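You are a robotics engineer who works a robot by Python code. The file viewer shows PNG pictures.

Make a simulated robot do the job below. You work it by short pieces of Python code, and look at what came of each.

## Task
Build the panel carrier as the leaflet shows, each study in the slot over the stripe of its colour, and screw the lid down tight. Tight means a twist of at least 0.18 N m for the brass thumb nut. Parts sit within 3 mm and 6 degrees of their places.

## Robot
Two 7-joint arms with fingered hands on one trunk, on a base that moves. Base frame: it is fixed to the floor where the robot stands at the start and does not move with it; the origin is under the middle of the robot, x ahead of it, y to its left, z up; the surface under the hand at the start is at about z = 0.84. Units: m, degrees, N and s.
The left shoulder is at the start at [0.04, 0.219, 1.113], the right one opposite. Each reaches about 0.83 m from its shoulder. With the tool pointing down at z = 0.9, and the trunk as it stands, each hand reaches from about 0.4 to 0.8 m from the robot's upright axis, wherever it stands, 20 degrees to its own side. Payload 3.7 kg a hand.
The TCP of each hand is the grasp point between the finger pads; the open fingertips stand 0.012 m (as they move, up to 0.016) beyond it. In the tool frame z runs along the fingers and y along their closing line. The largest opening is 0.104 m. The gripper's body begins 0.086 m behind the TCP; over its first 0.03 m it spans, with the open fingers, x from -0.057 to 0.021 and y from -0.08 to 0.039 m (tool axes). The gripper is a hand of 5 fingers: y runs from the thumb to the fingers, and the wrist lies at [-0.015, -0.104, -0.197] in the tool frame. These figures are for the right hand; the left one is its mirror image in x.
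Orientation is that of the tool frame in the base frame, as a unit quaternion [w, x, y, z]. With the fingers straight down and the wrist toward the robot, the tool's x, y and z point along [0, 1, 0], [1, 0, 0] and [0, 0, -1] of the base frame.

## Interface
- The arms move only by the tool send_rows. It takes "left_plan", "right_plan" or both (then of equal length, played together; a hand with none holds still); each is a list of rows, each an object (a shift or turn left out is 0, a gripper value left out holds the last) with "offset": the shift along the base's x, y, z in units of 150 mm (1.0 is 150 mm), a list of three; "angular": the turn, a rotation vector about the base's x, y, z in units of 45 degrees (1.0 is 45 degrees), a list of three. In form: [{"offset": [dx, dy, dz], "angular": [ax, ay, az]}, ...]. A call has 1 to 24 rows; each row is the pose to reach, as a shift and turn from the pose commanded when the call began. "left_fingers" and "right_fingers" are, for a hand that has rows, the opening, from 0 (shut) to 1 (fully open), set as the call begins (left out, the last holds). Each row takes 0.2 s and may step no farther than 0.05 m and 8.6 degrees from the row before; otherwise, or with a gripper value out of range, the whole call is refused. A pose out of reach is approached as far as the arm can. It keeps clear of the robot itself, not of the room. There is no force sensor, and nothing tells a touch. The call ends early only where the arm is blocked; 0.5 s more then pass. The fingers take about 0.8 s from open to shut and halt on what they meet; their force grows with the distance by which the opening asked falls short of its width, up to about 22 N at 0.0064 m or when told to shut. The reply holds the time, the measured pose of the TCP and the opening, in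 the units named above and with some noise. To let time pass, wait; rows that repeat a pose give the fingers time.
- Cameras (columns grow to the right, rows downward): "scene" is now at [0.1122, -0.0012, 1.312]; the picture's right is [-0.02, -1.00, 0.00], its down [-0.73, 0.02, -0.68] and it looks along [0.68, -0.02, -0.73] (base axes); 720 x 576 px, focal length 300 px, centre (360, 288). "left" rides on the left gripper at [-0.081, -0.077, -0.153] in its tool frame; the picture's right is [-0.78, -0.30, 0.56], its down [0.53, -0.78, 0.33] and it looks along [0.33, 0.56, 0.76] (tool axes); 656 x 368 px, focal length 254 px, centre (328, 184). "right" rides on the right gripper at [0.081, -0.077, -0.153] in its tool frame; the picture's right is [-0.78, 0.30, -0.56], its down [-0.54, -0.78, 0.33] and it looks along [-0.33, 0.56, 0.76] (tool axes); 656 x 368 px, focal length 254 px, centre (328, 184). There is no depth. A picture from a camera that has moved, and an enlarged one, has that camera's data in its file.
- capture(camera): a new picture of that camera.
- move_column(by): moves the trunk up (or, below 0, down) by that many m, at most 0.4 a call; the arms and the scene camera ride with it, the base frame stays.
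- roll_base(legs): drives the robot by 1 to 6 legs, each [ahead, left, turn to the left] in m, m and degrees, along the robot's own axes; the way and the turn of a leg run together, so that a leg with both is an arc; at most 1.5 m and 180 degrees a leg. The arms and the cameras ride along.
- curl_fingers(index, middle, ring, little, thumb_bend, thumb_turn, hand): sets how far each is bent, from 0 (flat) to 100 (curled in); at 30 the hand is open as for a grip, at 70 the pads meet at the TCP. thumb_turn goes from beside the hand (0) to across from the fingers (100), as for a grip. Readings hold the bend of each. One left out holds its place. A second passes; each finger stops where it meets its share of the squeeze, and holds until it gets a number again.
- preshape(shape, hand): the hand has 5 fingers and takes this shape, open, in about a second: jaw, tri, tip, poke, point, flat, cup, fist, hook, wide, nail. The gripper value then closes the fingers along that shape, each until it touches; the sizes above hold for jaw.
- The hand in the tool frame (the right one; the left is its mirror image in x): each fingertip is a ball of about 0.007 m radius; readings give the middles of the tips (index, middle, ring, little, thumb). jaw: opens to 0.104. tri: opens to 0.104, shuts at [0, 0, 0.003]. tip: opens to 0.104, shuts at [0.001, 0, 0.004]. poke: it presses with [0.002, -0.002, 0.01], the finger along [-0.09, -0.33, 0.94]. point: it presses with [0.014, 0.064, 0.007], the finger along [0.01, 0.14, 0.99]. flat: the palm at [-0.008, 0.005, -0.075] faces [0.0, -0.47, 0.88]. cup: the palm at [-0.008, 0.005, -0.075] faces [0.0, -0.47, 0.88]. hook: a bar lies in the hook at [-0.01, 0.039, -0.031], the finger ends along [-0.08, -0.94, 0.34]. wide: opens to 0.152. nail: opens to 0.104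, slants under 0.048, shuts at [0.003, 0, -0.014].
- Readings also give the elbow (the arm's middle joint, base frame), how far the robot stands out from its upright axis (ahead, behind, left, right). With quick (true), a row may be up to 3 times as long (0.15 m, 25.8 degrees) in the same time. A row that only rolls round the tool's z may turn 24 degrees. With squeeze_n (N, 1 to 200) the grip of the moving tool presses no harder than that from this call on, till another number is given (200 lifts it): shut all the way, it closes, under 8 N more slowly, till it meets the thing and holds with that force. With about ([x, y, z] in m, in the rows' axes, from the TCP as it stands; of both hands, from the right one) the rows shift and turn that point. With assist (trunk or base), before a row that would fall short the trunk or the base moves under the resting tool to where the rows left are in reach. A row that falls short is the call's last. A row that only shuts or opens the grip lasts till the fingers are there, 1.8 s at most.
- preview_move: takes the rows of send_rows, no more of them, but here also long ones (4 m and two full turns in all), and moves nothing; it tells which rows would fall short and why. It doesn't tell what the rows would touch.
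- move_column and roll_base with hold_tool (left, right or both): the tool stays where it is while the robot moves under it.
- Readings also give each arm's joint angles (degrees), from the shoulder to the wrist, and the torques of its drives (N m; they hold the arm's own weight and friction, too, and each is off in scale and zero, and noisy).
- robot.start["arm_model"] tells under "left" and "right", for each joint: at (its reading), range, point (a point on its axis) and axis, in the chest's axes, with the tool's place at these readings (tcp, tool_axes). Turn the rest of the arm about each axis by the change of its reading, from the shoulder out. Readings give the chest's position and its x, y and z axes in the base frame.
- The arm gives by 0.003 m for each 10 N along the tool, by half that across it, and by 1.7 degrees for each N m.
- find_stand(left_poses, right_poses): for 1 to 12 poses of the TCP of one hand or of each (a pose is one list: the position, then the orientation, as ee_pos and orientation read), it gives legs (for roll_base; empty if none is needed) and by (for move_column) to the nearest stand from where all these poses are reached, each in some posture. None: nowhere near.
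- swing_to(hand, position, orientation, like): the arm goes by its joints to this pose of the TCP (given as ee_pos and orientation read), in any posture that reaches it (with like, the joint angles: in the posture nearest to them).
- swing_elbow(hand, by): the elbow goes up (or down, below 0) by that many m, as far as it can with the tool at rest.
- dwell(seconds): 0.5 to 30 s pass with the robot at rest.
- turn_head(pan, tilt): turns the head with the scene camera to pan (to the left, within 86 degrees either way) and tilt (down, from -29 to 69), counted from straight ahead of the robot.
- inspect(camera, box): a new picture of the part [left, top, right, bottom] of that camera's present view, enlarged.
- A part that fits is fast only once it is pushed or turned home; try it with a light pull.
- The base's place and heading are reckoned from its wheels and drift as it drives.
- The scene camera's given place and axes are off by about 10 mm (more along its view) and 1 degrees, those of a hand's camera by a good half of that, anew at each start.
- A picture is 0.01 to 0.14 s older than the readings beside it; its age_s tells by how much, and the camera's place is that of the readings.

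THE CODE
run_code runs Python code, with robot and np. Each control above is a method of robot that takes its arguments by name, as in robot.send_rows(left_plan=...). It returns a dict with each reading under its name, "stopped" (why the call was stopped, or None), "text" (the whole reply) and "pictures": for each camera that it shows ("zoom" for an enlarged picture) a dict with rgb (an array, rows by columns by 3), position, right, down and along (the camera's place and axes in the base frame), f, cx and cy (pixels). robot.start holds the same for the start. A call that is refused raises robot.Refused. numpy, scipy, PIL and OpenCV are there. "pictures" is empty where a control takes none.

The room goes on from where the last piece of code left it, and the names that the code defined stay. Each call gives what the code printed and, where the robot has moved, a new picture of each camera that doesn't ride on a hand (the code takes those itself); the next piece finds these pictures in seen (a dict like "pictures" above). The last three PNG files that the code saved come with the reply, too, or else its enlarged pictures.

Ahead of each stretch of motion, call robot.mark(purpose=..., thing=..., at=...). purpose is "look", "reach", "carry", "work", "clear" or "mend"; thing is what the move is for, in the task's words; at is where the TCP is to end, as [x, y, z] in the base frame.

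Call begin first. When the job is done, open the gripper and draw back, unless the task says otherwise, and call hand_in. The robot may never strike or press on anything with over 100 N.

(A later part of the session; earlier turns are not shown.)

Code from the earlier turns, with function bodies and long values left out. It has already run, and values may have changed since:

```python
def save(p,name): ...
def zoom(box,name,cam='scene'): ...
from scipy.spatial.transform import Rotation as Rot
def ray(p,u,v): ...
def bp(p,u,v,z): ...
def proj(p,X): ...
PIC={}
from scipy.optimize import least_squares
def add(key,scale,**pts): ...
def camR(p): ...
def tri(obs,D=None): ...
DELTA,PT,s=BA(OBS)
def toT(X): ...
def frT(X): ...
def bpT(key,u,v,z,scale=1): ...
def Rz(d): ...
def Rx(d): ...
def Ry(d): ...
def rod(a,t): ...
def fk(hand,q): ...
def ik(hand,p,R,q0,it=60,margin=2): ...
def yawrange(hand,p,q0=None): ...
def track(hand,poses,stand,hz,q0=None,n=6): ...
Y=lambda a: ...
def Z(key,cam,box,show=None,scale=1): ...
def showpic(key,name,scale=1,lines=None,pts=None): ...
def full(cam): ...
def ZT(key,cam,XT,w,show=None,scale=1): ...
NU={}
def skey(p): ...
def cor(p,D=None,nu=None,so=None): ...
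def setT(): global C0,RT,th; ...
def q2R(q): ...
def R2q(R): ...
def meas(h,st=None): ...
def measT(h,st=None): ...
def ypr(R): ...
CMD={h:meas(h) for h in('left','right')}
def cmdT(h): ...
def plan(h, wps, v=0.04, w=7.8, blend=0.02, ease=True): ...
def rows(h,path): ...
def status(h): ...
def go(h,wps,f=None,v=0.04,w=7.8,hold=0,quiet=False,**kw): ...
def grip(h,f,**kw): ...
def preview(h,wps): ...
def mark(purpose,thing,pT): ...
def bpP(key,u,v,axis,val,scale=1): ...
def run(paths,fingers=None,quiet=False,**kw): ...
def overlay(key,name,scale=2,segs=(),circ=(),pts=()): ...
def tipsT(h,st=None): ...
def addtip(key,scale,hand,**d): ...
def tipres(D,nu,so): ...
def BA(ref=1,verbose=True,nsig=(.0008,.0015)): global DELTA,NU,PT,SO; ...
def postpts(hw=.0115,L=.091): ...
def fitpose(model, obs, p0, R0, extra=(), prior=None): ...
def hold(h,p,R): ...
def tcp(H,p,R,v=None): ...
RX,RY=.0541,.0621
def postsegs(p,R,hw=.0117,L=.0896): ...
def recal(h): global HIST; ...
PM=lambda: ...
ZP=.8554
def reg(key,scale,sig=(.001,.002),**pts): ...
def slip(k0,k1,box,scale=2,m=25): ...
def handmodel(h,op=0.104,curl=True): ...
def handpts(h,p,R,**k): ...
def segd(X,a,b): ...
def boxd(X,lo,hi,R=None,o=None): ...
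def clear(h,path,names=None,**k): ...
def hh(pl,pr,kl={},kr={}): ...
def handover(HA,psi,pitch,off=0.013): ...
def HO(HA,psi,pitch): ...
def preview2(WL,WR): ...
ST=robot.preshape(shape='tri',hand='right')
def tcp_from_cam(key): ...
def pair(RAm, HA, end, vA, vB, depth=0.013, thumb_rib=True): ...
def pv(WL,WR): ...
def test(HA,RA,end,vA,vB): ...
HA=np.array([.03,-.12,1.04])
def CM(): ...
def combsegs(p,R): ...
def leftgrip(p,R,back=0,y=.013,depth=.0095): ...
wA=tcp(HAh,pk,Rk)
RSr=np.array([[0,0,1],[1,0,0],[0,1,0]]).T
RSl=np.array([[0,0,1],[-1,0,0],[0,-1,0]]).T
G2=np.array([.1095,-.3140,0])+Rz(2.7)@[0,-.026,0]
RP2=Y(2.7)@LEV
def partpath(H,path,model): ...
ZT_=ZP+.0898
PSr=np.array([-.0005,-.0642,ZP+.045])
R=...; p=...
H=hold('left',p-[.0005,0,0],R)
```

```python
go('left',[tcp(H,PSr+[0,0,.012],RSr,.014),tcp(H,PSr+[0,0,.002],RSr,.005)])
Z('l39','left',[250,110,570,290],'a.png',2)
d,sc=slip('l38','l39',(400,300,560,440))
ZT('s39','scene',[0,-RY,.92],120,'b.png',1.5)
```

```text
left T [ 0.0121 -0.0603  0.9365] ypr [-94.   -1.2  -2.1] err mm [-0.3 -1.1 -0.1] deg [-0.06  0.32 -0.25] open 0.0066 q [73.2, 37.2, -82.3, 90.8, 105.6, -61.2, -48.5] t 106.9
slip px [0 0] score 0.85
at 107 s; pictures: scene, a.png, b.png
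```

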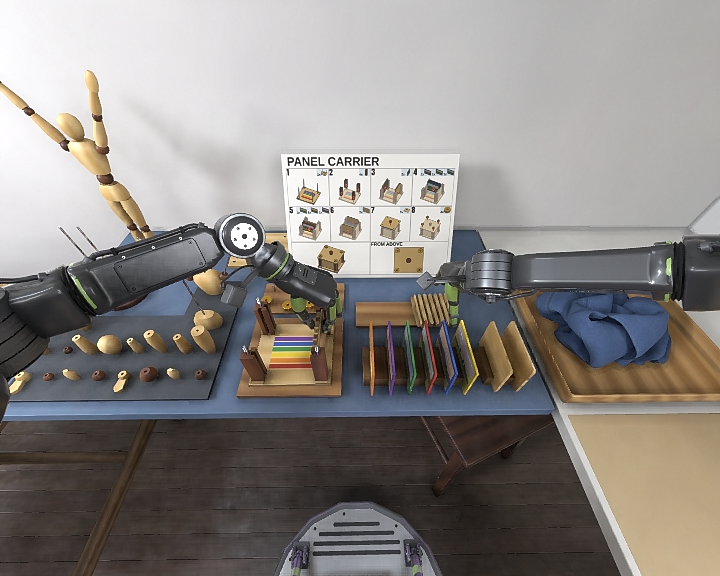

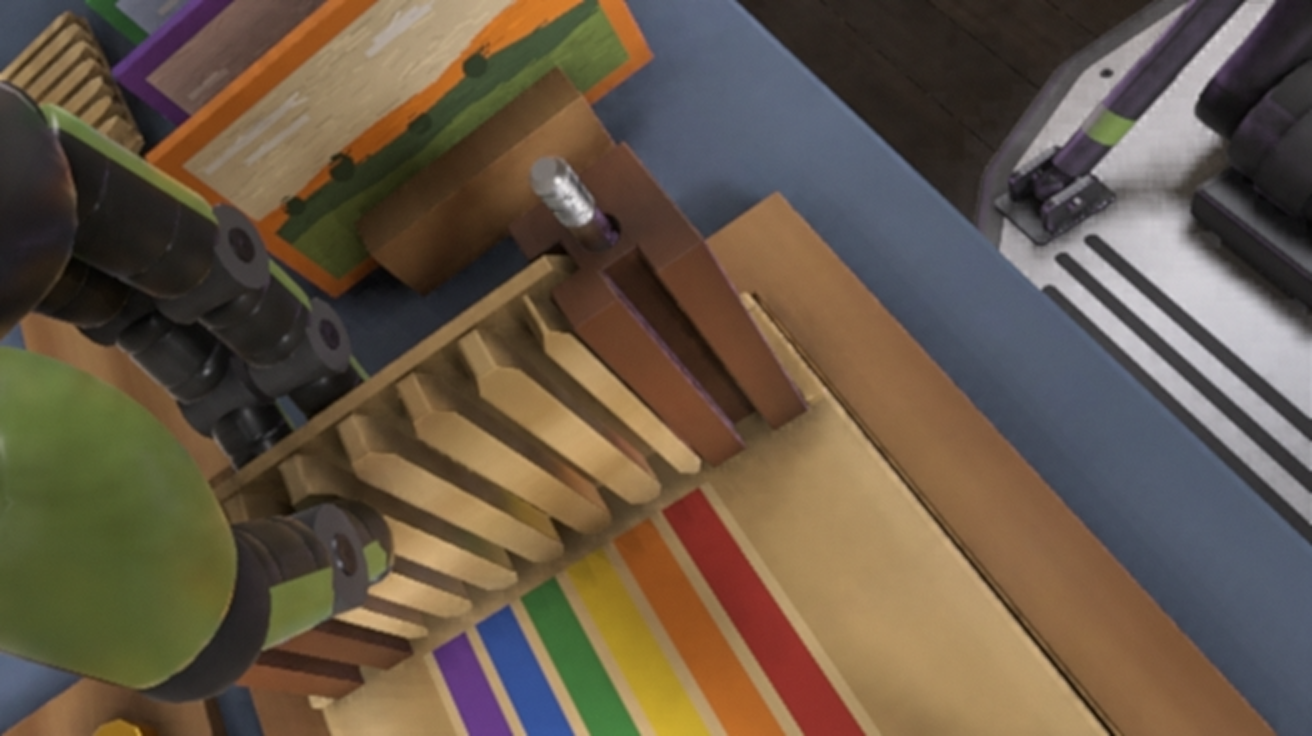

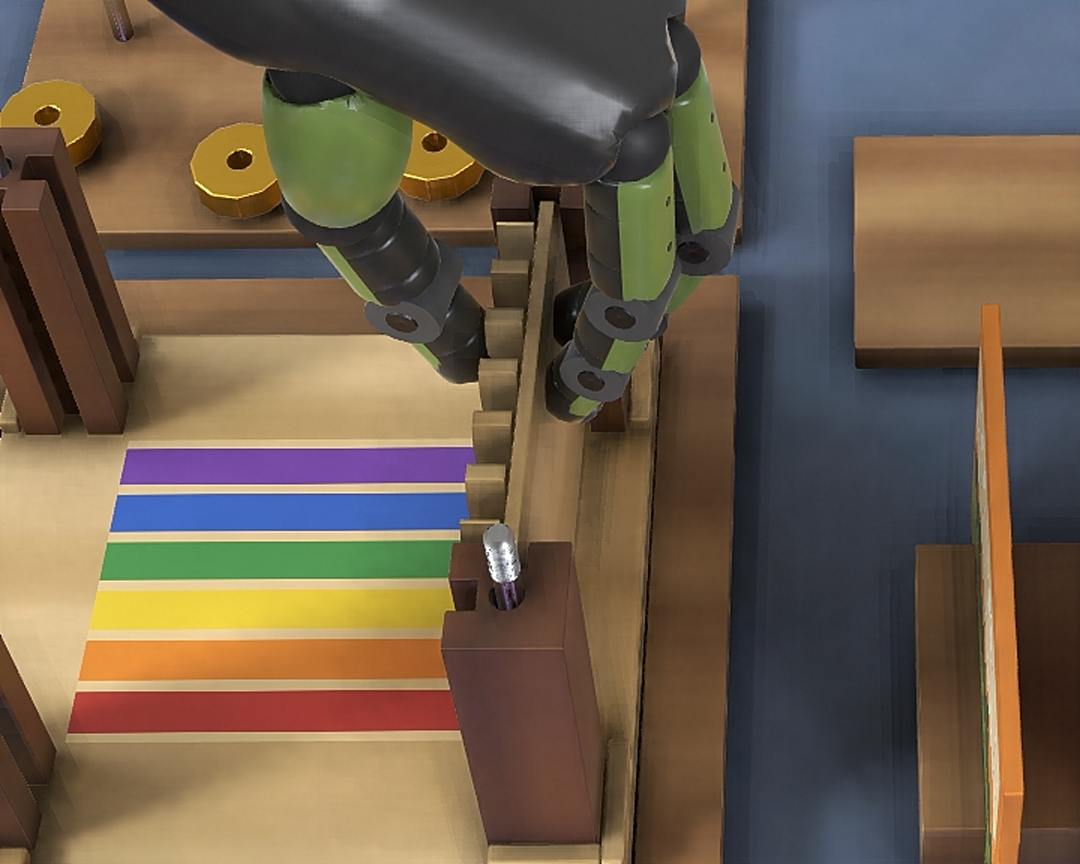

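```python
go('left',[tcp(H,PSr+[0,0,0],RSr,.004)])
mark('clear','slotted side (comb)',[.012,-.06,1.0])
grip('left',.35)
Z('r40','right',[130,100,480,340],'a.png',2)
Z('l40','left',[250,110,570,290],'b.png',2)
```

```text
left T [ 0.0122 -0.059   0.9364] ypr [-93.9  -1.1  -2.1] err mm [-0.2  0.2  1.8] deg [ 0.05  0.3  -0.14] open 0.0066 q [73.0, 37.2, -82.3, 90.7, 105.6, -61.1, -48.7] t 107.4
left T [ 0.0122 -0.059   0.9365] ypr [-94.   -1.1  -2.1] err mm [-0.2  0.2  1.9] deg [ 0.05  0.3  -0.26] open 0.036 q [73.0, 37.2, -82.3, 90.7, 105.6, -61.1, -48.6] t 109.1
at 109 s; pictures: scene, a.png, b.png
```

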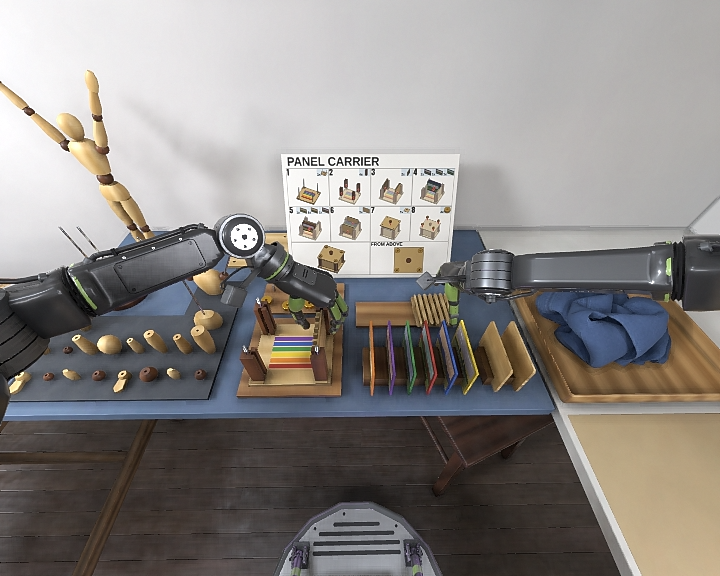

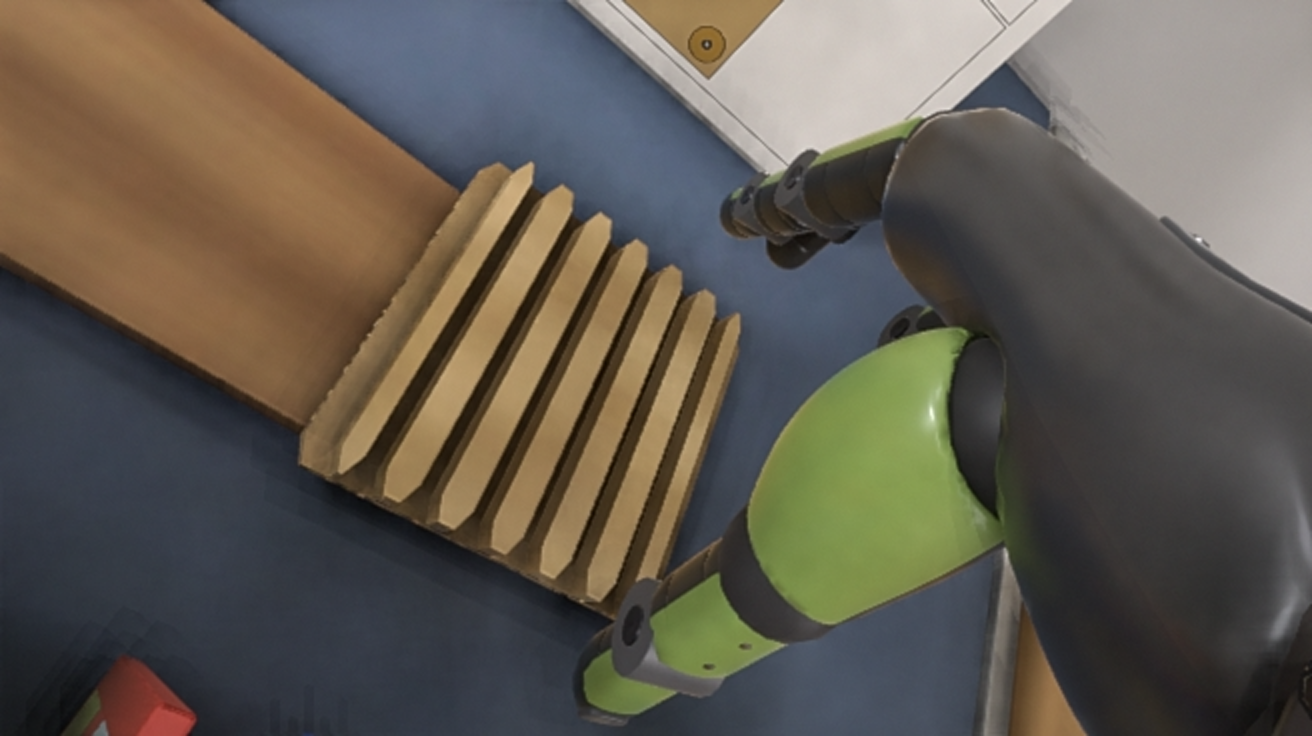

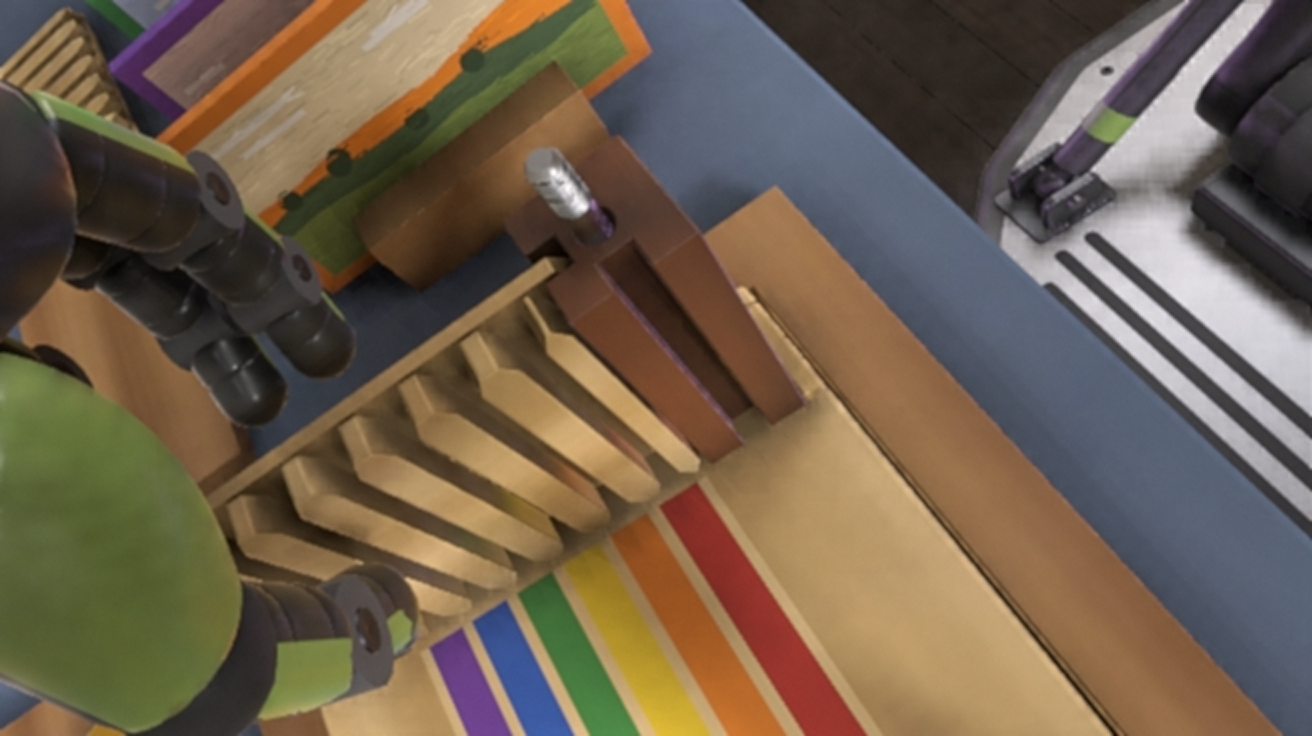

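```python
M=CM(); 
for n in('r1f','r7f','r1n','r4n','r6n','r4f'): PT['C2'+n]=frT(np.array([.1095,-.3140,.8495])+Rz(2.7)@M[n])
reg('r40',2,sig=(.002,.002),C2r1f=(529,163),C2r7f=(737,314),C2r1n=(341,471),C2r4n=(498,551),C2r6n=(594,598),C2r4f=(639,241))
pc,Rc_=tcp_from_cam('r40'); c,_=cmdT('right'); print(pc,c,ypr(Rc_)); off=c-pc; off[2]=np.clip(off[2],-.001,.001)
g=G2+[0,0,.8555]+off; print(g)
cl,_=cmdT('left')
pl=plan('left',[(cl+[0,0,.055],None,.025),((.02,.02,1.08),Y(-50))])
pr=plan('right',[(g+[0,0,.016],RP2,.01),(g,RP2,.008)])
clear('right',pr)
mark('reach','slotted side (comb)',g)
run({'left':pl,'right':pr})
grip('right',0,squeeze_n=16); print(ST['right_fingertips'])
c,_=cmdT('right')
mark('carry','slotted side (comb)',HA)
go('right',[(c+[0,0,.02],None,.008)]); print(ST['right_fingertips'])
Z('r41','right',[170,130,450,340],'a.png',2)
ZT('s41','scene',[.1,-.31,.87],120,'b.png',1.5)
```

```text
reg r40 [ 1.1  0.5  0.5 -0.2  1.   0.8] res [ 0.5  0.1  0.2 -0.3 -1.   0.5  0.1 -0.4 -0.4 -0.5  0.6  1.1]
[ 0.1112 -0.3391  0.8868] [ 0.1117 -0.34    0.885 ] [ 2.6332 -0.7754 -3.4661]
[ 0.1113 -0.3408  0.8545]
{'mrod': (376, 0), 'leaf': (61, 4), 'rods': (167, 4), 'posts': (162, 4), 'studies': (14, 2), 'walls': (36, 4), 'mann': (392, 4), 'table': (1, 4)} of 5
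left T [0.0214 0.0193 1.0811] ypr [-50.1  -0.   -0.2] err mm [ 1.4 -0.7  1.1] deg [-0.14  0.09 -0.06] open 0.036 q [92.2, 55.4, -82.1, 112.2, 89.9, -61.6, 8.1] t 111.9
right T [ 0.1105 -0.3403  0.8554] ypr [ 2.8 -0.7 -3.5] err mm [-0.8  0.5  0.9] deg [-0.05  0.09  0.03] open 0.1032 q [89.7, 40.6, -122.4, 94.9, -140.2, 45.1, -98.1] t 111.9
right T [ 0.1104 -0.3405  0.8552] ypr [ 2.8 -0.7 -3.5] err mm [-0.9  0.3  0.7] deg [-0.05  0.09  0.03] open 0.0931 q [89.6, 40.6, -122.4, 94.9, -140.3, 45.1, -98.1] t 112.8
[[0.0098, 0.0558, 0.0028], [-0.0092, 0.0501, 0.0044], [-0.0248, -0.0073, -0.0551], [-0.0364, -0.0091, -0.0613], [0.0, -0.0557, 0.0028]]
right T [ 0.1097 -0.3402  0.8743] ypr [ 2.8 -0.7 -3.5] err mm [-1.6  0.6 -0.2] deg [-0.05  0.09  0.03] open 0.0899 q [92.2, 41.6, -122.2, 96.8, -137.7, 46.3, -99.9] t 114.0
[[0.0082, 0.0508, 0.0045], [-0.0073, 0.0498, 0.0038], [-0.025, -0.0058, -0.0639], [-0.0356, -0.0071, -0.0685], [0.0001, -0.05, 0.0041]]
at 114 s; pictures: scene, a.png, b.png
```

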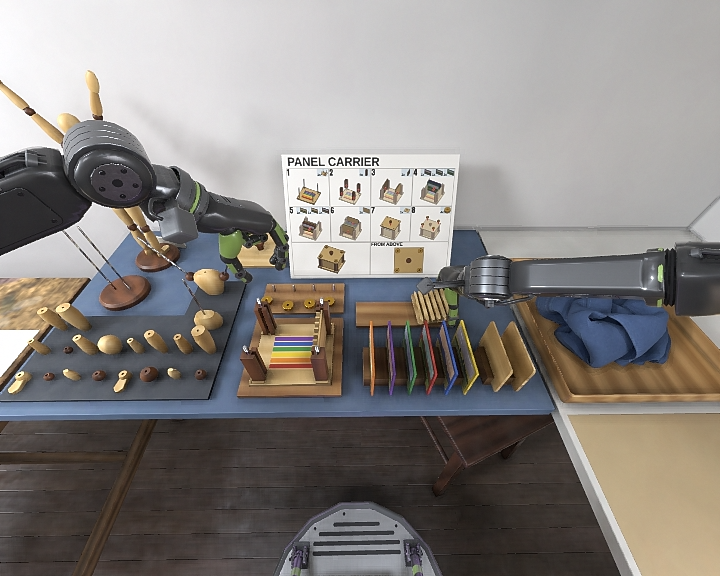

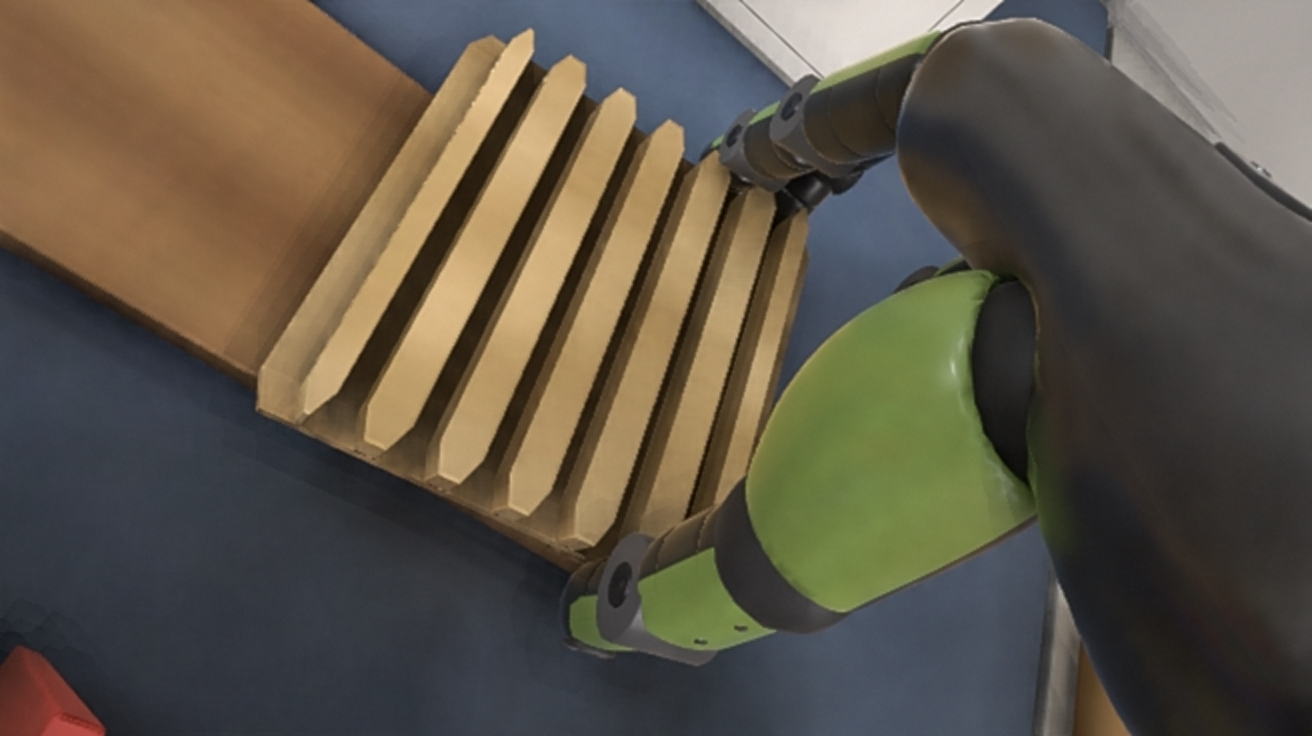

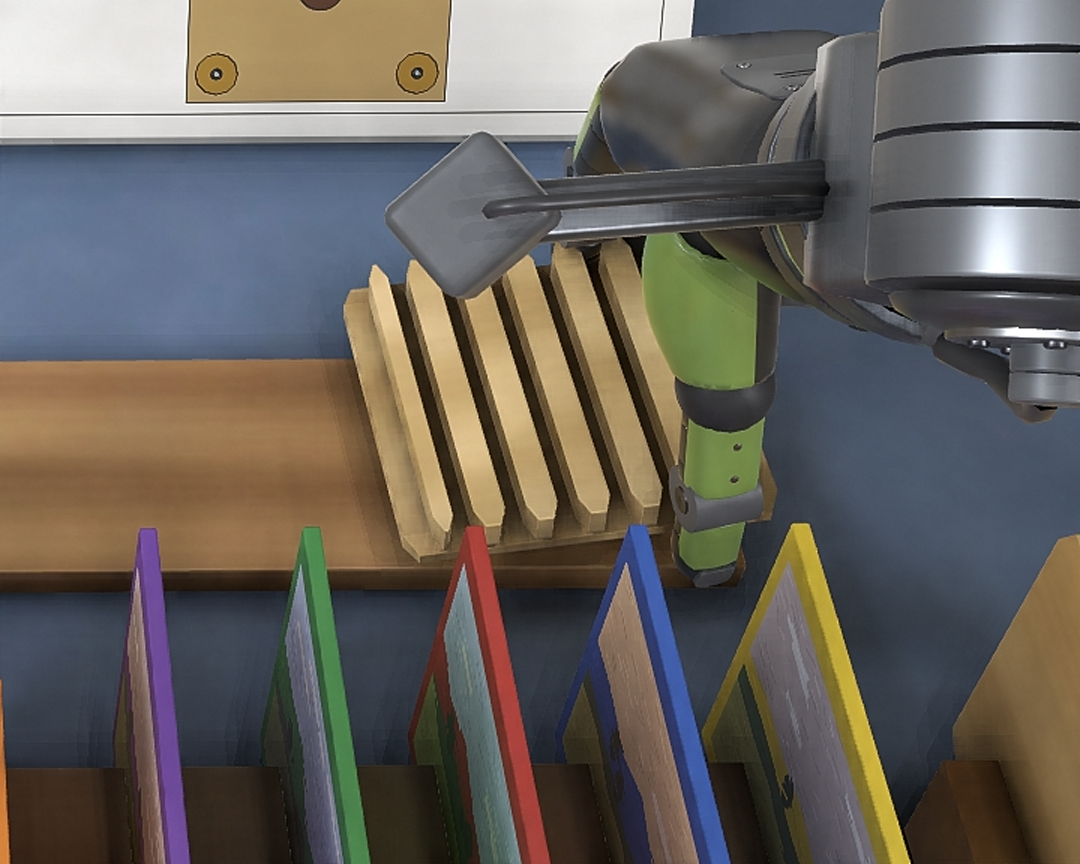

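```python
def pin(key,off=np.zeros(3)):
    # set the nuisance of a hand picture so that its TCP equals the commanded pose - off
    p=PIC[key]; h=p['cam']; c,Rc=cmdT(h); k=skey(p)
    def f(x):
        NU[k]=x*.001; q,R=tcp_from_cam(key); return np.r_[(q-(c-off))*1000,Rot.from_matrix(R@Rc.T).as_rotvec()*1000]
    s=least_squares(f,np.zeros(6)); NU[k]=s.x*.001; print('pin',s.x.round(1))
pin('r41',np.array([.0005,-.0008,-.001]))
reg('s41',1.5,pF=(148,528),gF=(311,527),rF=(473,526),bF=(636,525),yF=(799,523))
p,R=fitpose(CM,{'r41':(2,dict(r1f=(529,29),r2f=(575,57),r3f=(626,90),r4f=(675,122),r5f=(720,154),r1n=(307,412),r2n=(373,446),r3n=(449,481),r4n=(519,515),r5n=(585,546))),'s41':(1.5,dict(r1f=(374,264),r1n=(446,531),r3n=(543,522),r4n=(598,516),r5n=(651,509)))},np.array([.1095,-.314,.87]),Rz(2.7))
HAh2=hold('right',p,R); print(HAh2)
```

```text
pin [ 0.3  0.7 -0.9 -0.4  0.3 -0.1]
reg s41 [-0.   0.3  0.  -0.6 -0.   0.2] res [ 0.2 -0.1 -0.6  0.5  0.3 -0.3 -0.2 -0.   0.1  0.1]
fit p [ 0.1086 -0.3134  0.867 ] rot xyz deg vs nominal [-5.07  0.39  1.06] extra [] sd mm [0.28 0.19 0.41] deg [0.5  0.26 0.13]
 res [ 0.2 -0.8  0.8  0.9  0.2  0.9 -0.4  0.7 -0.  -0.  -1.8  1.2  0.5  0.4 -0.8 -0.3 -1.2 -1.4 -1.4 -1.8 -0.6 -0.4  0.2  0.5  2.4 -1.1  0.8 -1.1  0.5
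 -0.4]
('right', array([ 0.0279, -0.0015,  0.0059]), array([[ 0.0191,  0.9994,  0.0282],
       [ 0.9995, -0.0197,  0.0235],
       [ 0.0241,  0.0278, -0.9993]]))
at 114 s; pictures: none, as the robot has not moved
```

```python
wA=(wA[0],wA[1]@Rx(0))
pk=wA[0]+wA[1]@HAh2[1]; Rk=wA[1]@HAh2[2]; print(pk,Rot.from_matrix(Rk).as_euler('ZYX',degrees=True))
c,_=cmdT('right')
WR=[(c+[0,0,.075],None,.025),(c+[-.015,.05,.14],Rz(0)@Ry(-10)@Y(0)),wA]
WL=[leftgrip(pk,Rk,.045)]
pr=plan('right',WR,v=.032,w=6); pl=plan('left',WL,v=.025,w=6); pl=[CMD['left']]*max(0,len(pr)-len(pl)+1)+pl
hh(pl,pr,dict(op=.04),dict(op=.088)); clear('right',pr,op=.088); clear('left',pl,op=.04); partpath(HAh2,pr,CM())
t=pv([cmdT('left')]*2+[cmdT('left'),WL[0],leftgrip(pk,Rk)],WR+[wA]*2); print(t)
if t.startswith('every'):
    run({'left':pl,'right':pr})
    Z('r42','right',[150,100,450,330],'a.png',2)
    ZT('l42','left',pk+Rk@[.02,0,0],300,'b.png',2)
    overlay('r42','a.png',2,segs=combsegs(pk,Rk),circ=[(t,.007) for t in tipsT('left')]);overlay('l42','b.png',2,segs=combsegs(pk,Rk))
```

```text
[ 0.0367 -0.0927  1.0349] [ -4.968  -47.0334  -3.2424]
hand-hand mm [205, 199, 195, 190, 173, 155, 131, 103, 100, 104, 85, 60, 33, 24, 23]
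{'mrod': (259, 13), 'leaf': (80, 0), 'rods': (63, 13), 'posts': (70, 13), 'studies': (18, 0), 'walls': (52, 0), 'mann': (211, 13), 'table': (32, 0)} of 14
{'mrod': (161, 5), 'leaf': (196, 14), 'rods': (100, 8), 'posts': (122, 9), 'studies': (164, 14), 'walls': (331, 14), 'mann': (179, 0), 'table': (225, 9)} of 15
part min z [0.874 0.897 0.921 0.945 0.967 0.989 1.001 1.001 1.001 1.    1.    1.001 1.002 1.002]
every row is in reach
left T [ 0.089  -0.0851  1.0964] ypr [-9.7 42.9 -3.2] err mm [ 0.5 -1.2 -1.1] deg [-0.1   0.06 -0.2 ] open 0.036 q [100.2, 4.2, -91.9, 42.3, 102.7, -100.5, 31.6] t 118.3
right T [ 0.027  -0.1181  1.0408] ypr [ -6.2 -48.2  -0.9] err mm [-3.   1.9  0.8] deg [-0.28  0.22  0.01] open 0.0895 q [102.0, -1.9, -125.8, 119.0, -159.5, 114.9, -45.6] t 118.3
at 118 s; pictures: scene, a.png, b.png
```

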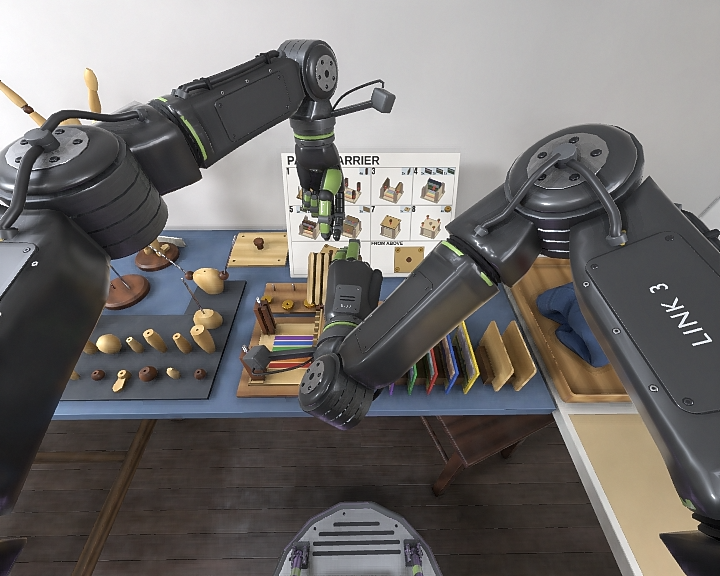

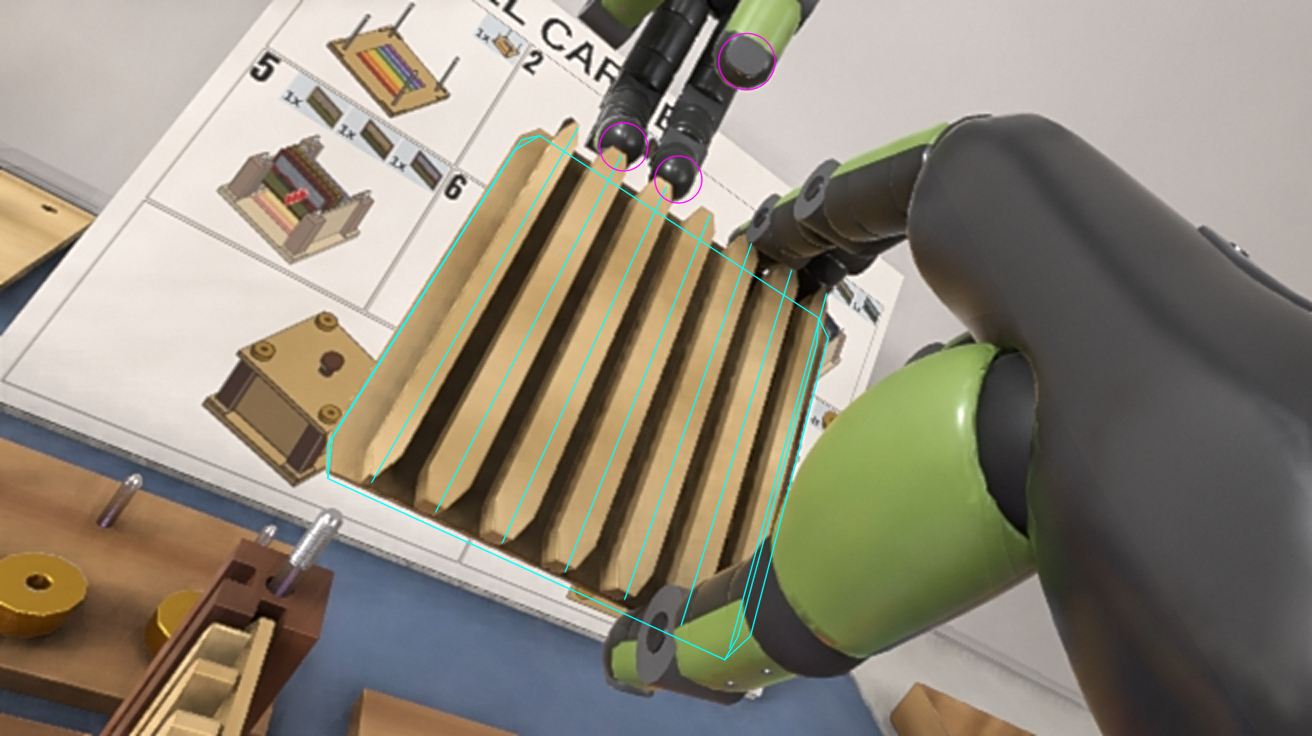

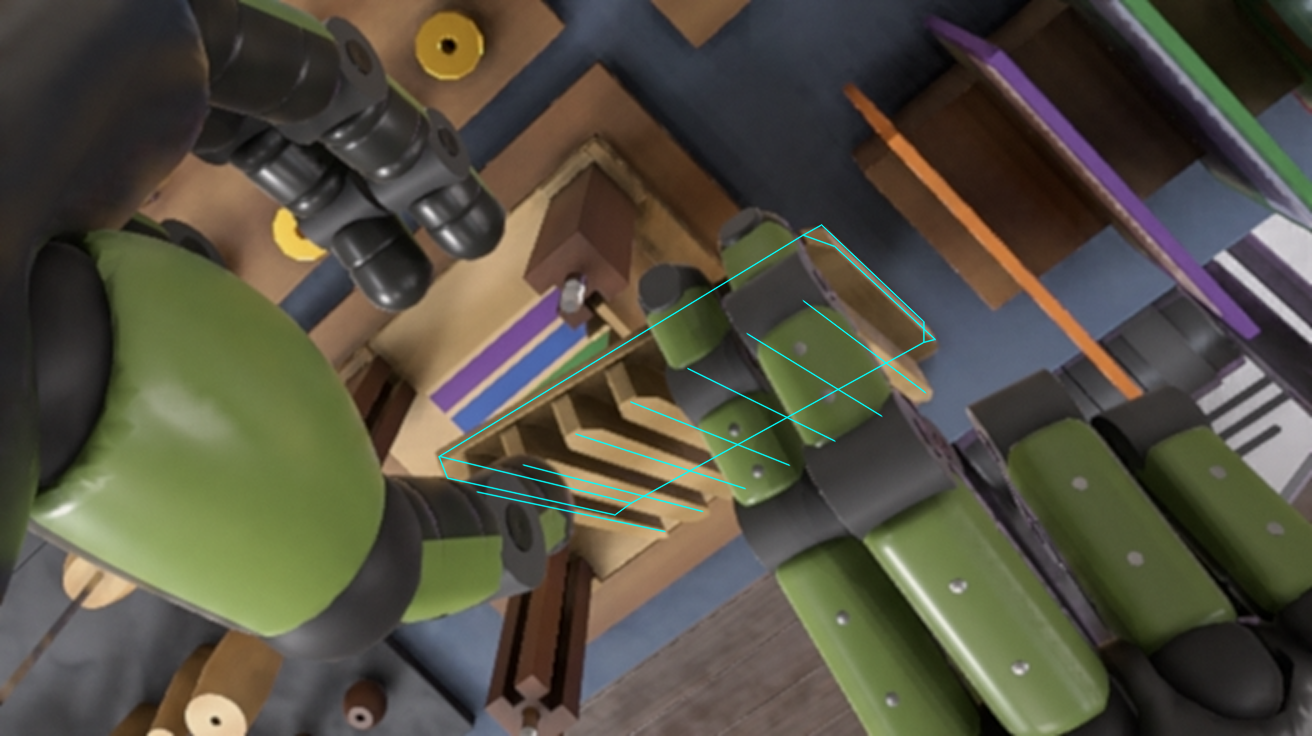

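```python
pk2=pk+[-.001,.001,0]; g=leftgrip(pk2,Rk)
mark('reach','slotted side (comb)',g[0])
go('left',[g+(.015,)])
grip('left',0,squeeze_n=14); print(ST['left_fingertips'],ST['left_opening'])
Z('r43','right',[200,90,400,230],'c.png',2)
HB2=hold('left',pk2,Rk); PSl=np.array([-.0005,.0642,ZP+.045])
c,Rc=cmdT('right')
PARK=((-.02,-.56,1.10),Y(0))
WR=[(c-Rc[:,2]*.035,None,.02),(c-Rc[:,2]*.035+[.0,-.08,.0],Rz(-4)@Ry(-38)@Y(0),.035),PARK]
WL=[tcp(HB2,PSl+[0,-.01,.135],Rz(-8)@RSl),tcp(HB2,PSl+[0,0,.116],RSl,.02)]
pr=plan('right',WR); pl=[CMD['left']]*4+plan('left',WL,w=7)
hh(pl,pr,dict(op=.01),dict(op=.104)); clear('right',pr); clear('left',pl,op=.01); partpath(HB2,pl,CM())
print(pv([cmdT('left')]*2+WL+[tcp(HB2,PSl,RSl)],WR+[PARK]*2))
```

```text
left T [ 0.0562 -0.0799  1.0652] ypr [-9.7 42.9 -3.2] err mm [-0.8  0.2  0.7] deg [-0.1   0.06 -0.2 ] open 0.036 q [97.4, 12.3, -91.6, 60.5, 101.8, -96.4, 41.3] t 119.8
left T [ 0.0566 -0.0801  1.0653] ypr [-9.6 43.  -3.1] err mm [-0.5  0.   0.8] deg [-0.07  0.09 -0.12] open 0.0055 q [97.4, 12.2, -91.6, 60.4, 101.8, -96.4, 41.3] t 121.7
[[-0.0094, 0.009, 0.0054], [0.0087, 0.0095, 0.0043], [0.024, -0.0071, -0.0594], [0.0361, -0.0067, -0.0664], [-0.0002, -0.0143, 0.0034]] 0.0055
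hand-hand mm [14, 14, 33, 64, 88, 103, 129, 162, 198, 216, 241, 271, 305, 338, 348, 342, 336, 331, 326, 328, 331]
{'mrod': (262, 0), 'leaf': (267, 0), 'rods': (61, 0), 'posts': (64, 0), 'studies': (66, 0), 'walls': (109, 9), 'mann': (215, 0), 'table': (150, 0)} of 15
{'mrod': (161, 7), 'leaf': (206, 0), 'rods': (76, 20), 'posts': (96, 20), 'studies': (131, 0), 'walls': (319, 0), 'mann': (139, 20), 'table': (199, 20)} of 21
part min z [1.002 1.002 1.002 1.002 1.002 1.    0.996 0.993 0.99  0.988 0.986 0.985 0.984 0.984 0.984 0.985 0.986 0.988 0.99  0.98  0.972]
right hand would fall short: row 3 (row 3: joint 4 at its end (1 is at the shoulder); short by 0.285 m and 30.0 degrees; another posture of the arm reaches the last pose;
at 122 s; pictures: scene, c.png
```

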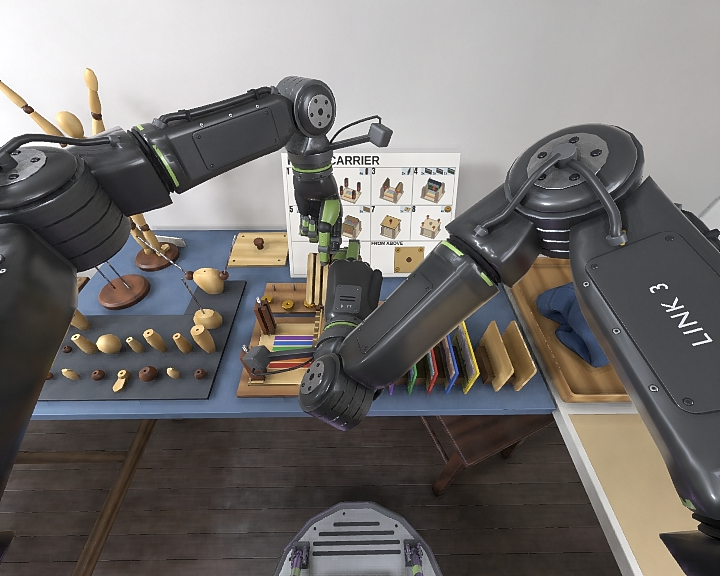

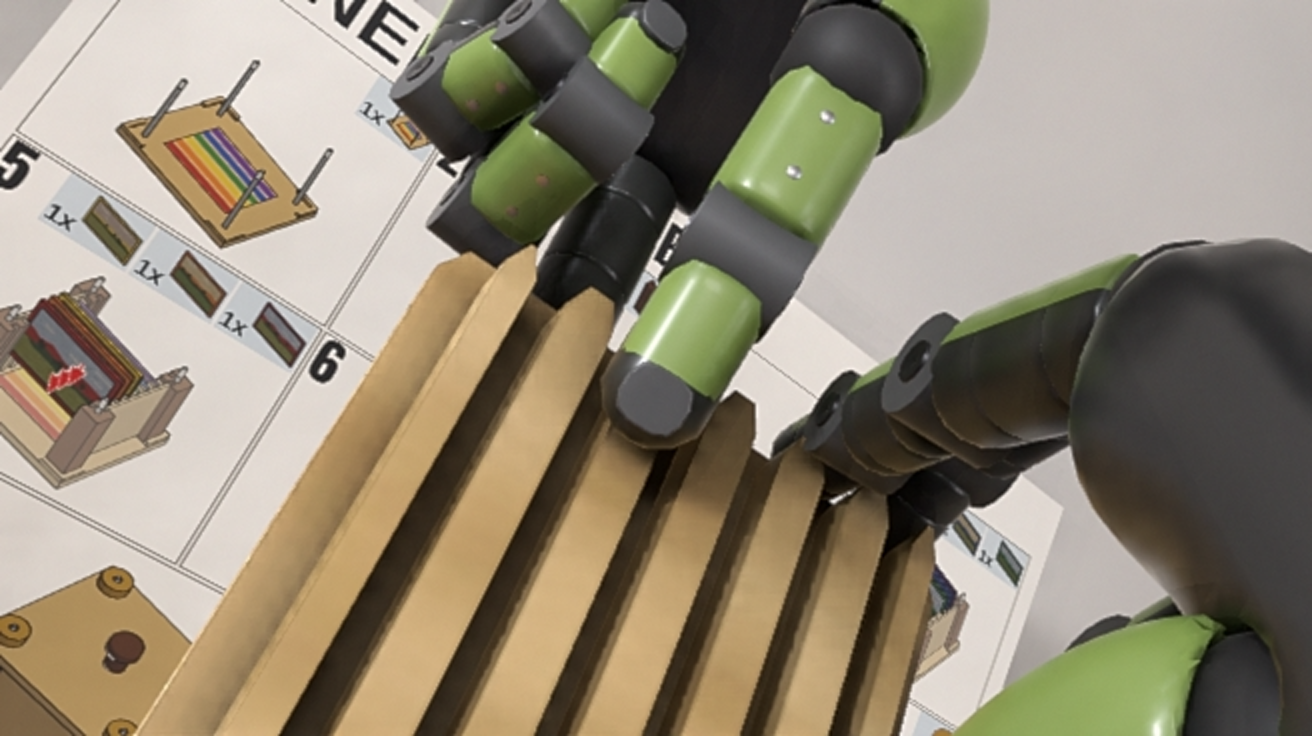

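```python
PARK=((.07,-.60,1.10),Y(0))
WR=[(c-Rc[:,2]*.035,None,.02),(c-Rc[:,2]*.035+[.015,-.07,.0],Rz(-4)@Ry(-36)@Y(0),.035),((.085,-.35,1.075),Y(0)),PARK]
pr=plan('right',WR)
hh(pl,pr,dict(op=.01),dict(op=.104)); clear('right',pr)
t=pv([cmdT('left')]*2+WL+[tcp(HB2,PSl,RSl)],WR+[PARK]); print(t)
if t.startswith('every'):
    mark('clear','slotted side (comb)',PARK[0])
    grip('right',1.0)
    mark('carry','slotted side (comb)',tcp(HB2,PSl,RSl)[0])
    run({'left':pl,'right':pr}); print(ST['left_fingertips'])
    Z('l44','left',[250,110,570,290],'a.png',2)
    ZT('s44','scene',[0,RY-.01,.985],130,'b.png',1.5)
```

```text
hand-hand mm [14, 14, 34, 65, 75, 80, 97, 89, 95, 134, 176, 221, 266, 311, 358, 375, 370, 366, 362, 362, 363]
{'mrod': (262, 0), 'leaf': (193, 8), 'rods': (61, 0), 'posts': (64, 0), 'studies': (66, 0), 'walls': (123, 9), 'mann': (215, 0), 'table': (150, 0)} of 16
every row is in reach
right T [ 0.027  -0.118   1.0408] ypr [ -6.2 -48.2  -0.9] err mm [-3.   2.   0.8] deg [-0.28  0.22  0.01] open 0.1004 q [101.9, -1.9, -125.7, 119.0, -159.5, 114.9, -45.6] t 123.4
left T [-0.0145  0.0565  1.0526] ypr [89.8 -0.1  0.1] err mm [-1.  -1.5  0.7] deg [ 0.13  0.1  -0.19] open 0.0052 q [119.2, 23.7, -120.9, 105.7, 100.3, -102.0, 161.1] t 128.8
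right T [ 0.0698 -0.601   1.1013] ypr [ 0.1  0.1 -0.1] err mm [-0.2 -1.   1.3] deg [-0.07  0.09  0.09] open 0.1004 q [126.6, 76.0, -120.3, 88.8, -89.6, 59.3, -167.4] t 128.8
[[-0.0095, 0.0074, 0.0049], [0.0087, 0.0095, 0.0043], [0.026, -0.0053, -0.0656], [0.0369, -0.0061, -0.0694], [0.0005, -0.0134, 0.0029]]
at 129 s; pictures: scene, a.png, b.png
```

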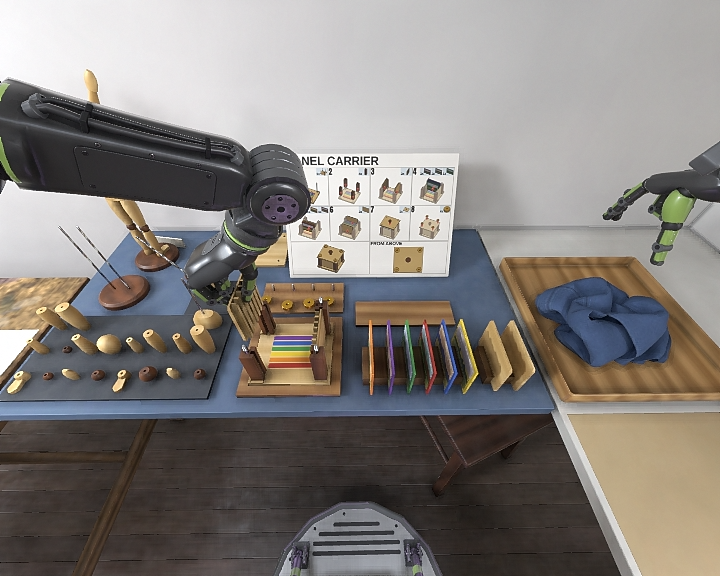

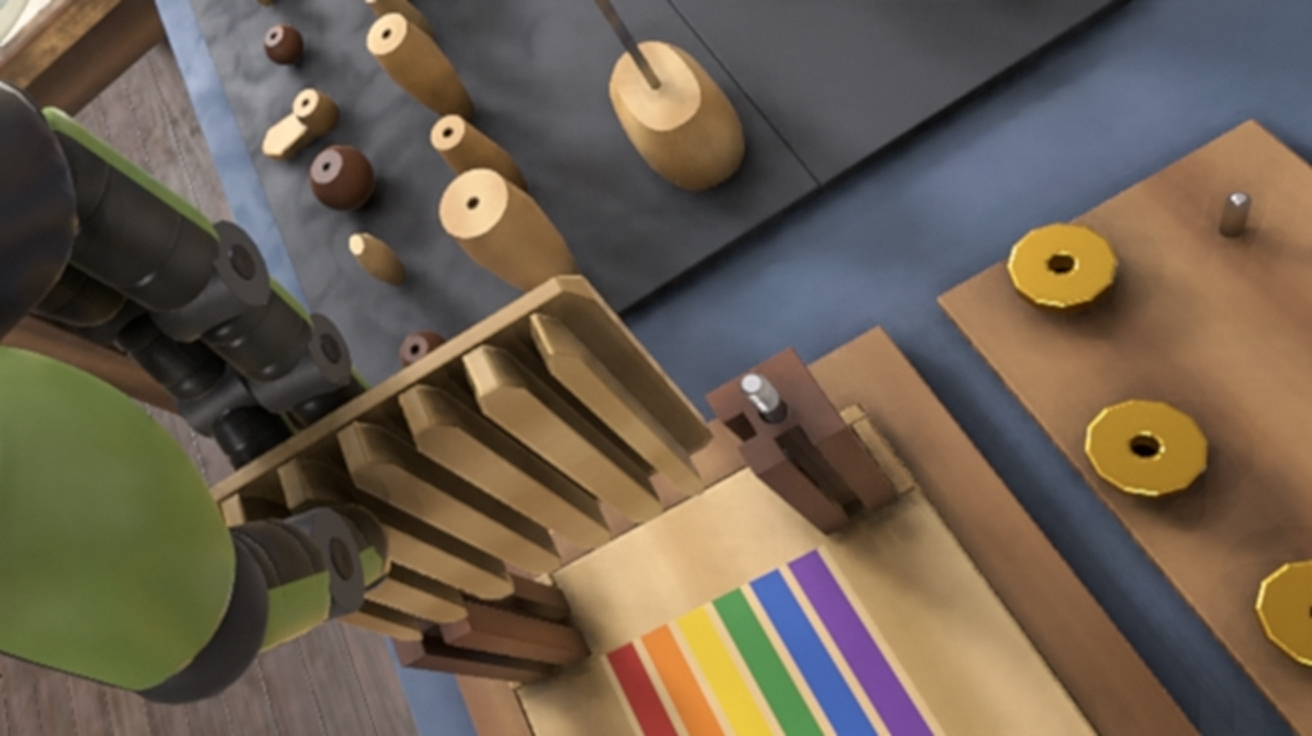

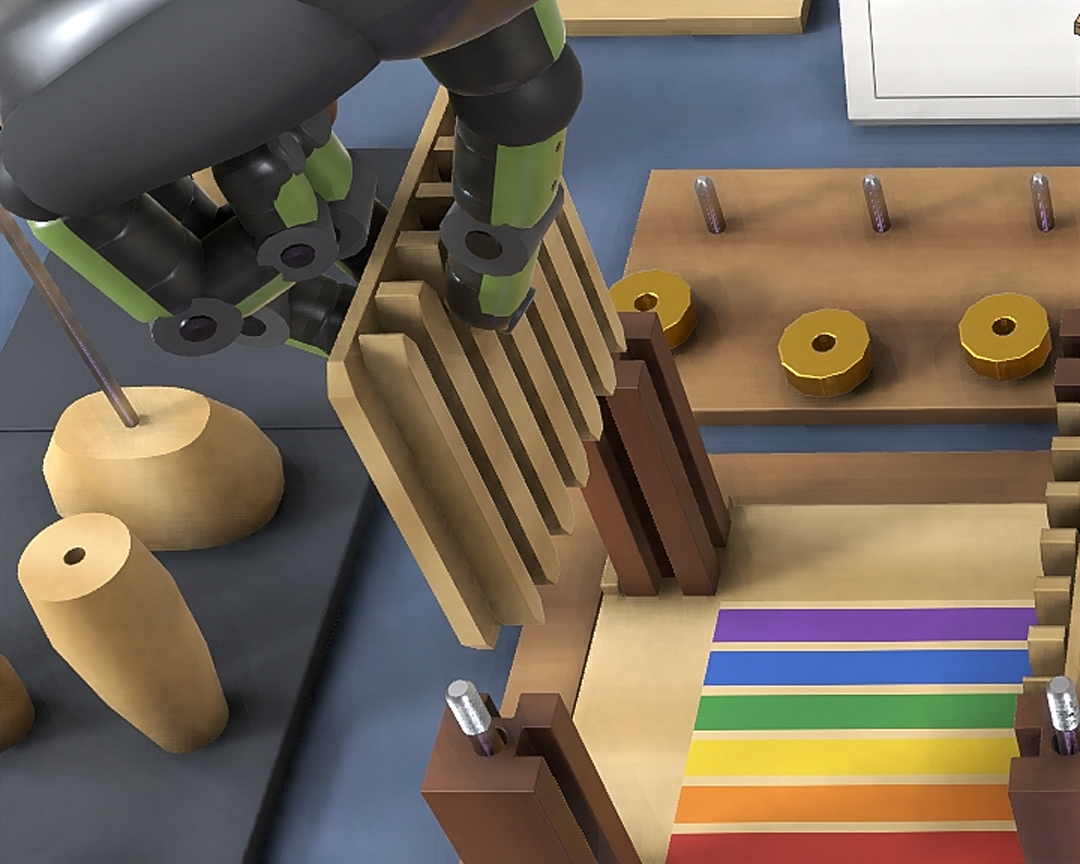

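```python
reg('l44',2,pFL=(817,549),rNL=(608,656),tBL=(754,383))
reg('s44',1.5,pFL=(719,610),tFL=(459,688),tFR=(1060,684))
p,R=fitpose(CM,{'l44':(2,dict(r7f=(549,352),r6f=(483,389),r5f=(421,428),r4f=(360,466),r7n=(701,490),r6n=(657,514),r5n=(606,540),r4n=(559,568),r3n=(510,595),r2n=(463,619),r1n=(421,638))),
 's44':(1.5,dict(r1f=(403,336),r2f=(421,284),r1n=(541,623),r2n=(557,581),r3n=(572,532),r4n=(587,484),r5n=(602,438),r6n=(615,392),r7n=(627,350),kFL=(337,362),kFLs=(349,398),kFLb=(329,398),kNLs=(485,649),kNLb=(462,647)))},PSl+[0,0,.116],RSl)
print([p+R@CM()[n] for n in('kNL','kNR')])
for n,uv in dict(FLg1=(491,694),FLg2=(524,694),FLg3=(513,717),FLr=(559,694),FLfl=(422,793),FLfr=(534,791),BLr=(644,361),BLbr=(657,313)).items(): print(n,bpT('s44',*uv,ZT_,1.5))
for n,uv in dict(BLfl=(706,394),BLg1=(720,421),BLg2=(739,449),BLfr=(753,475),BLbl=(792,346),BLgb1=(742,411),BLgb2=(756,433)).items(): print(n,bpT('l44',*uv,ZT_,2))
```

```text
reg l44 [-0.3 -0.   0.1  0.2  0.5 -0.4] res [ 1.  -0.1 -0.1 -0.1 -0.4  0.1]
reg s44 [ 0.2  0.7 -0.2 -0.3 -0.1 -1. ] res [-0.1 -0.3  0.   0.4  0.1 -0.1]
fit p [-0.0033  0.0601  1.016 ] rot xyz deg vs nominal [-2.36  2.65 -0.01] extra [] sd mm [0.12 0.09 0.2 ] deg [0.1  0.1  0.16]
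 res [ 2.3 -0.3  4.   0.   1.9  0.4  0.8  0.4  0.3  1.5 -1.2  2.  -0.8  2.3 -1.7  1.2 -0.7  0.2 -0.1  0.3  0.8  1.4 -0.2  0.9 -0.4  4.   2.3  1.   0.5
 -1.8  0.  -2.  -0.8 -1.7 -2.  -1.8 -2.1 -0.8 -2.5  1.1 -1.8  1.2  3.5 -0.3 -1.4  0.4  0.1 -2.4 -0.8 -0.6]
[array([-0.049 ,  0.0558,  0.9735]), array([0.0383, 0.0557, 0.9695])]
FLg1 [-0.0423  0.0641  0.9452]
FLg2 [-0.0424  0.0569  0.9452]
FLg3 [-0.048   0.058   0.9452]
FLr [-0.0424  0.0494  0.9452]
FLfl [-0.066   0.0728  0.9452]
FLfr [-0.0658  0.0494  0.9452]
BLr [0.0497 0.0493 0.9452]
BLbr [0.0647 0.0491 0.9452]
BLfl [0.0424 0.0738 0.9452]
BLg1 [0.0417 0.0659 0.9452]
BLg2 [0.042  0.0575 0.9452]
BLfr [0.0415 0.0503 0.9452]
BLbl [0.0658 0.0733 0.9452]
BLgb1 [0.0475 0.0653 0.9452]
BLgb2 [0.0474 0.0589 0.9452]
at 129 s; pictures: none, as the robot has not moved
```

```python
H=hold('left',p,R); PSl=np.array([-.0005,.0640,ZP+.045])
go('left',[tcp(H,PSl+[0,0,.115],RSl,.005),tcp(H,PSl+[0,0,.0898+.003],RSl,.01)],w=2)
Z('l45','left',[250,110,570,290],'a.png',2)
ZT('s45','scene',[0,RY-.01,.965],120,'b.png',1.5)
```

```text
left T [-0.012   0.0586  1.0296] ypr [89.9 -2.1 -2.5] err mm [ 0.4 -1.9  1.1] deg [-0.26  0.18 -0.21] open 0.0049 q [116.8, 22.3, -122.8, 107.0, 96.5, -100.5, 165.5] t 130.2
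at 130 s; pictures: scene, a.png, b.png
```

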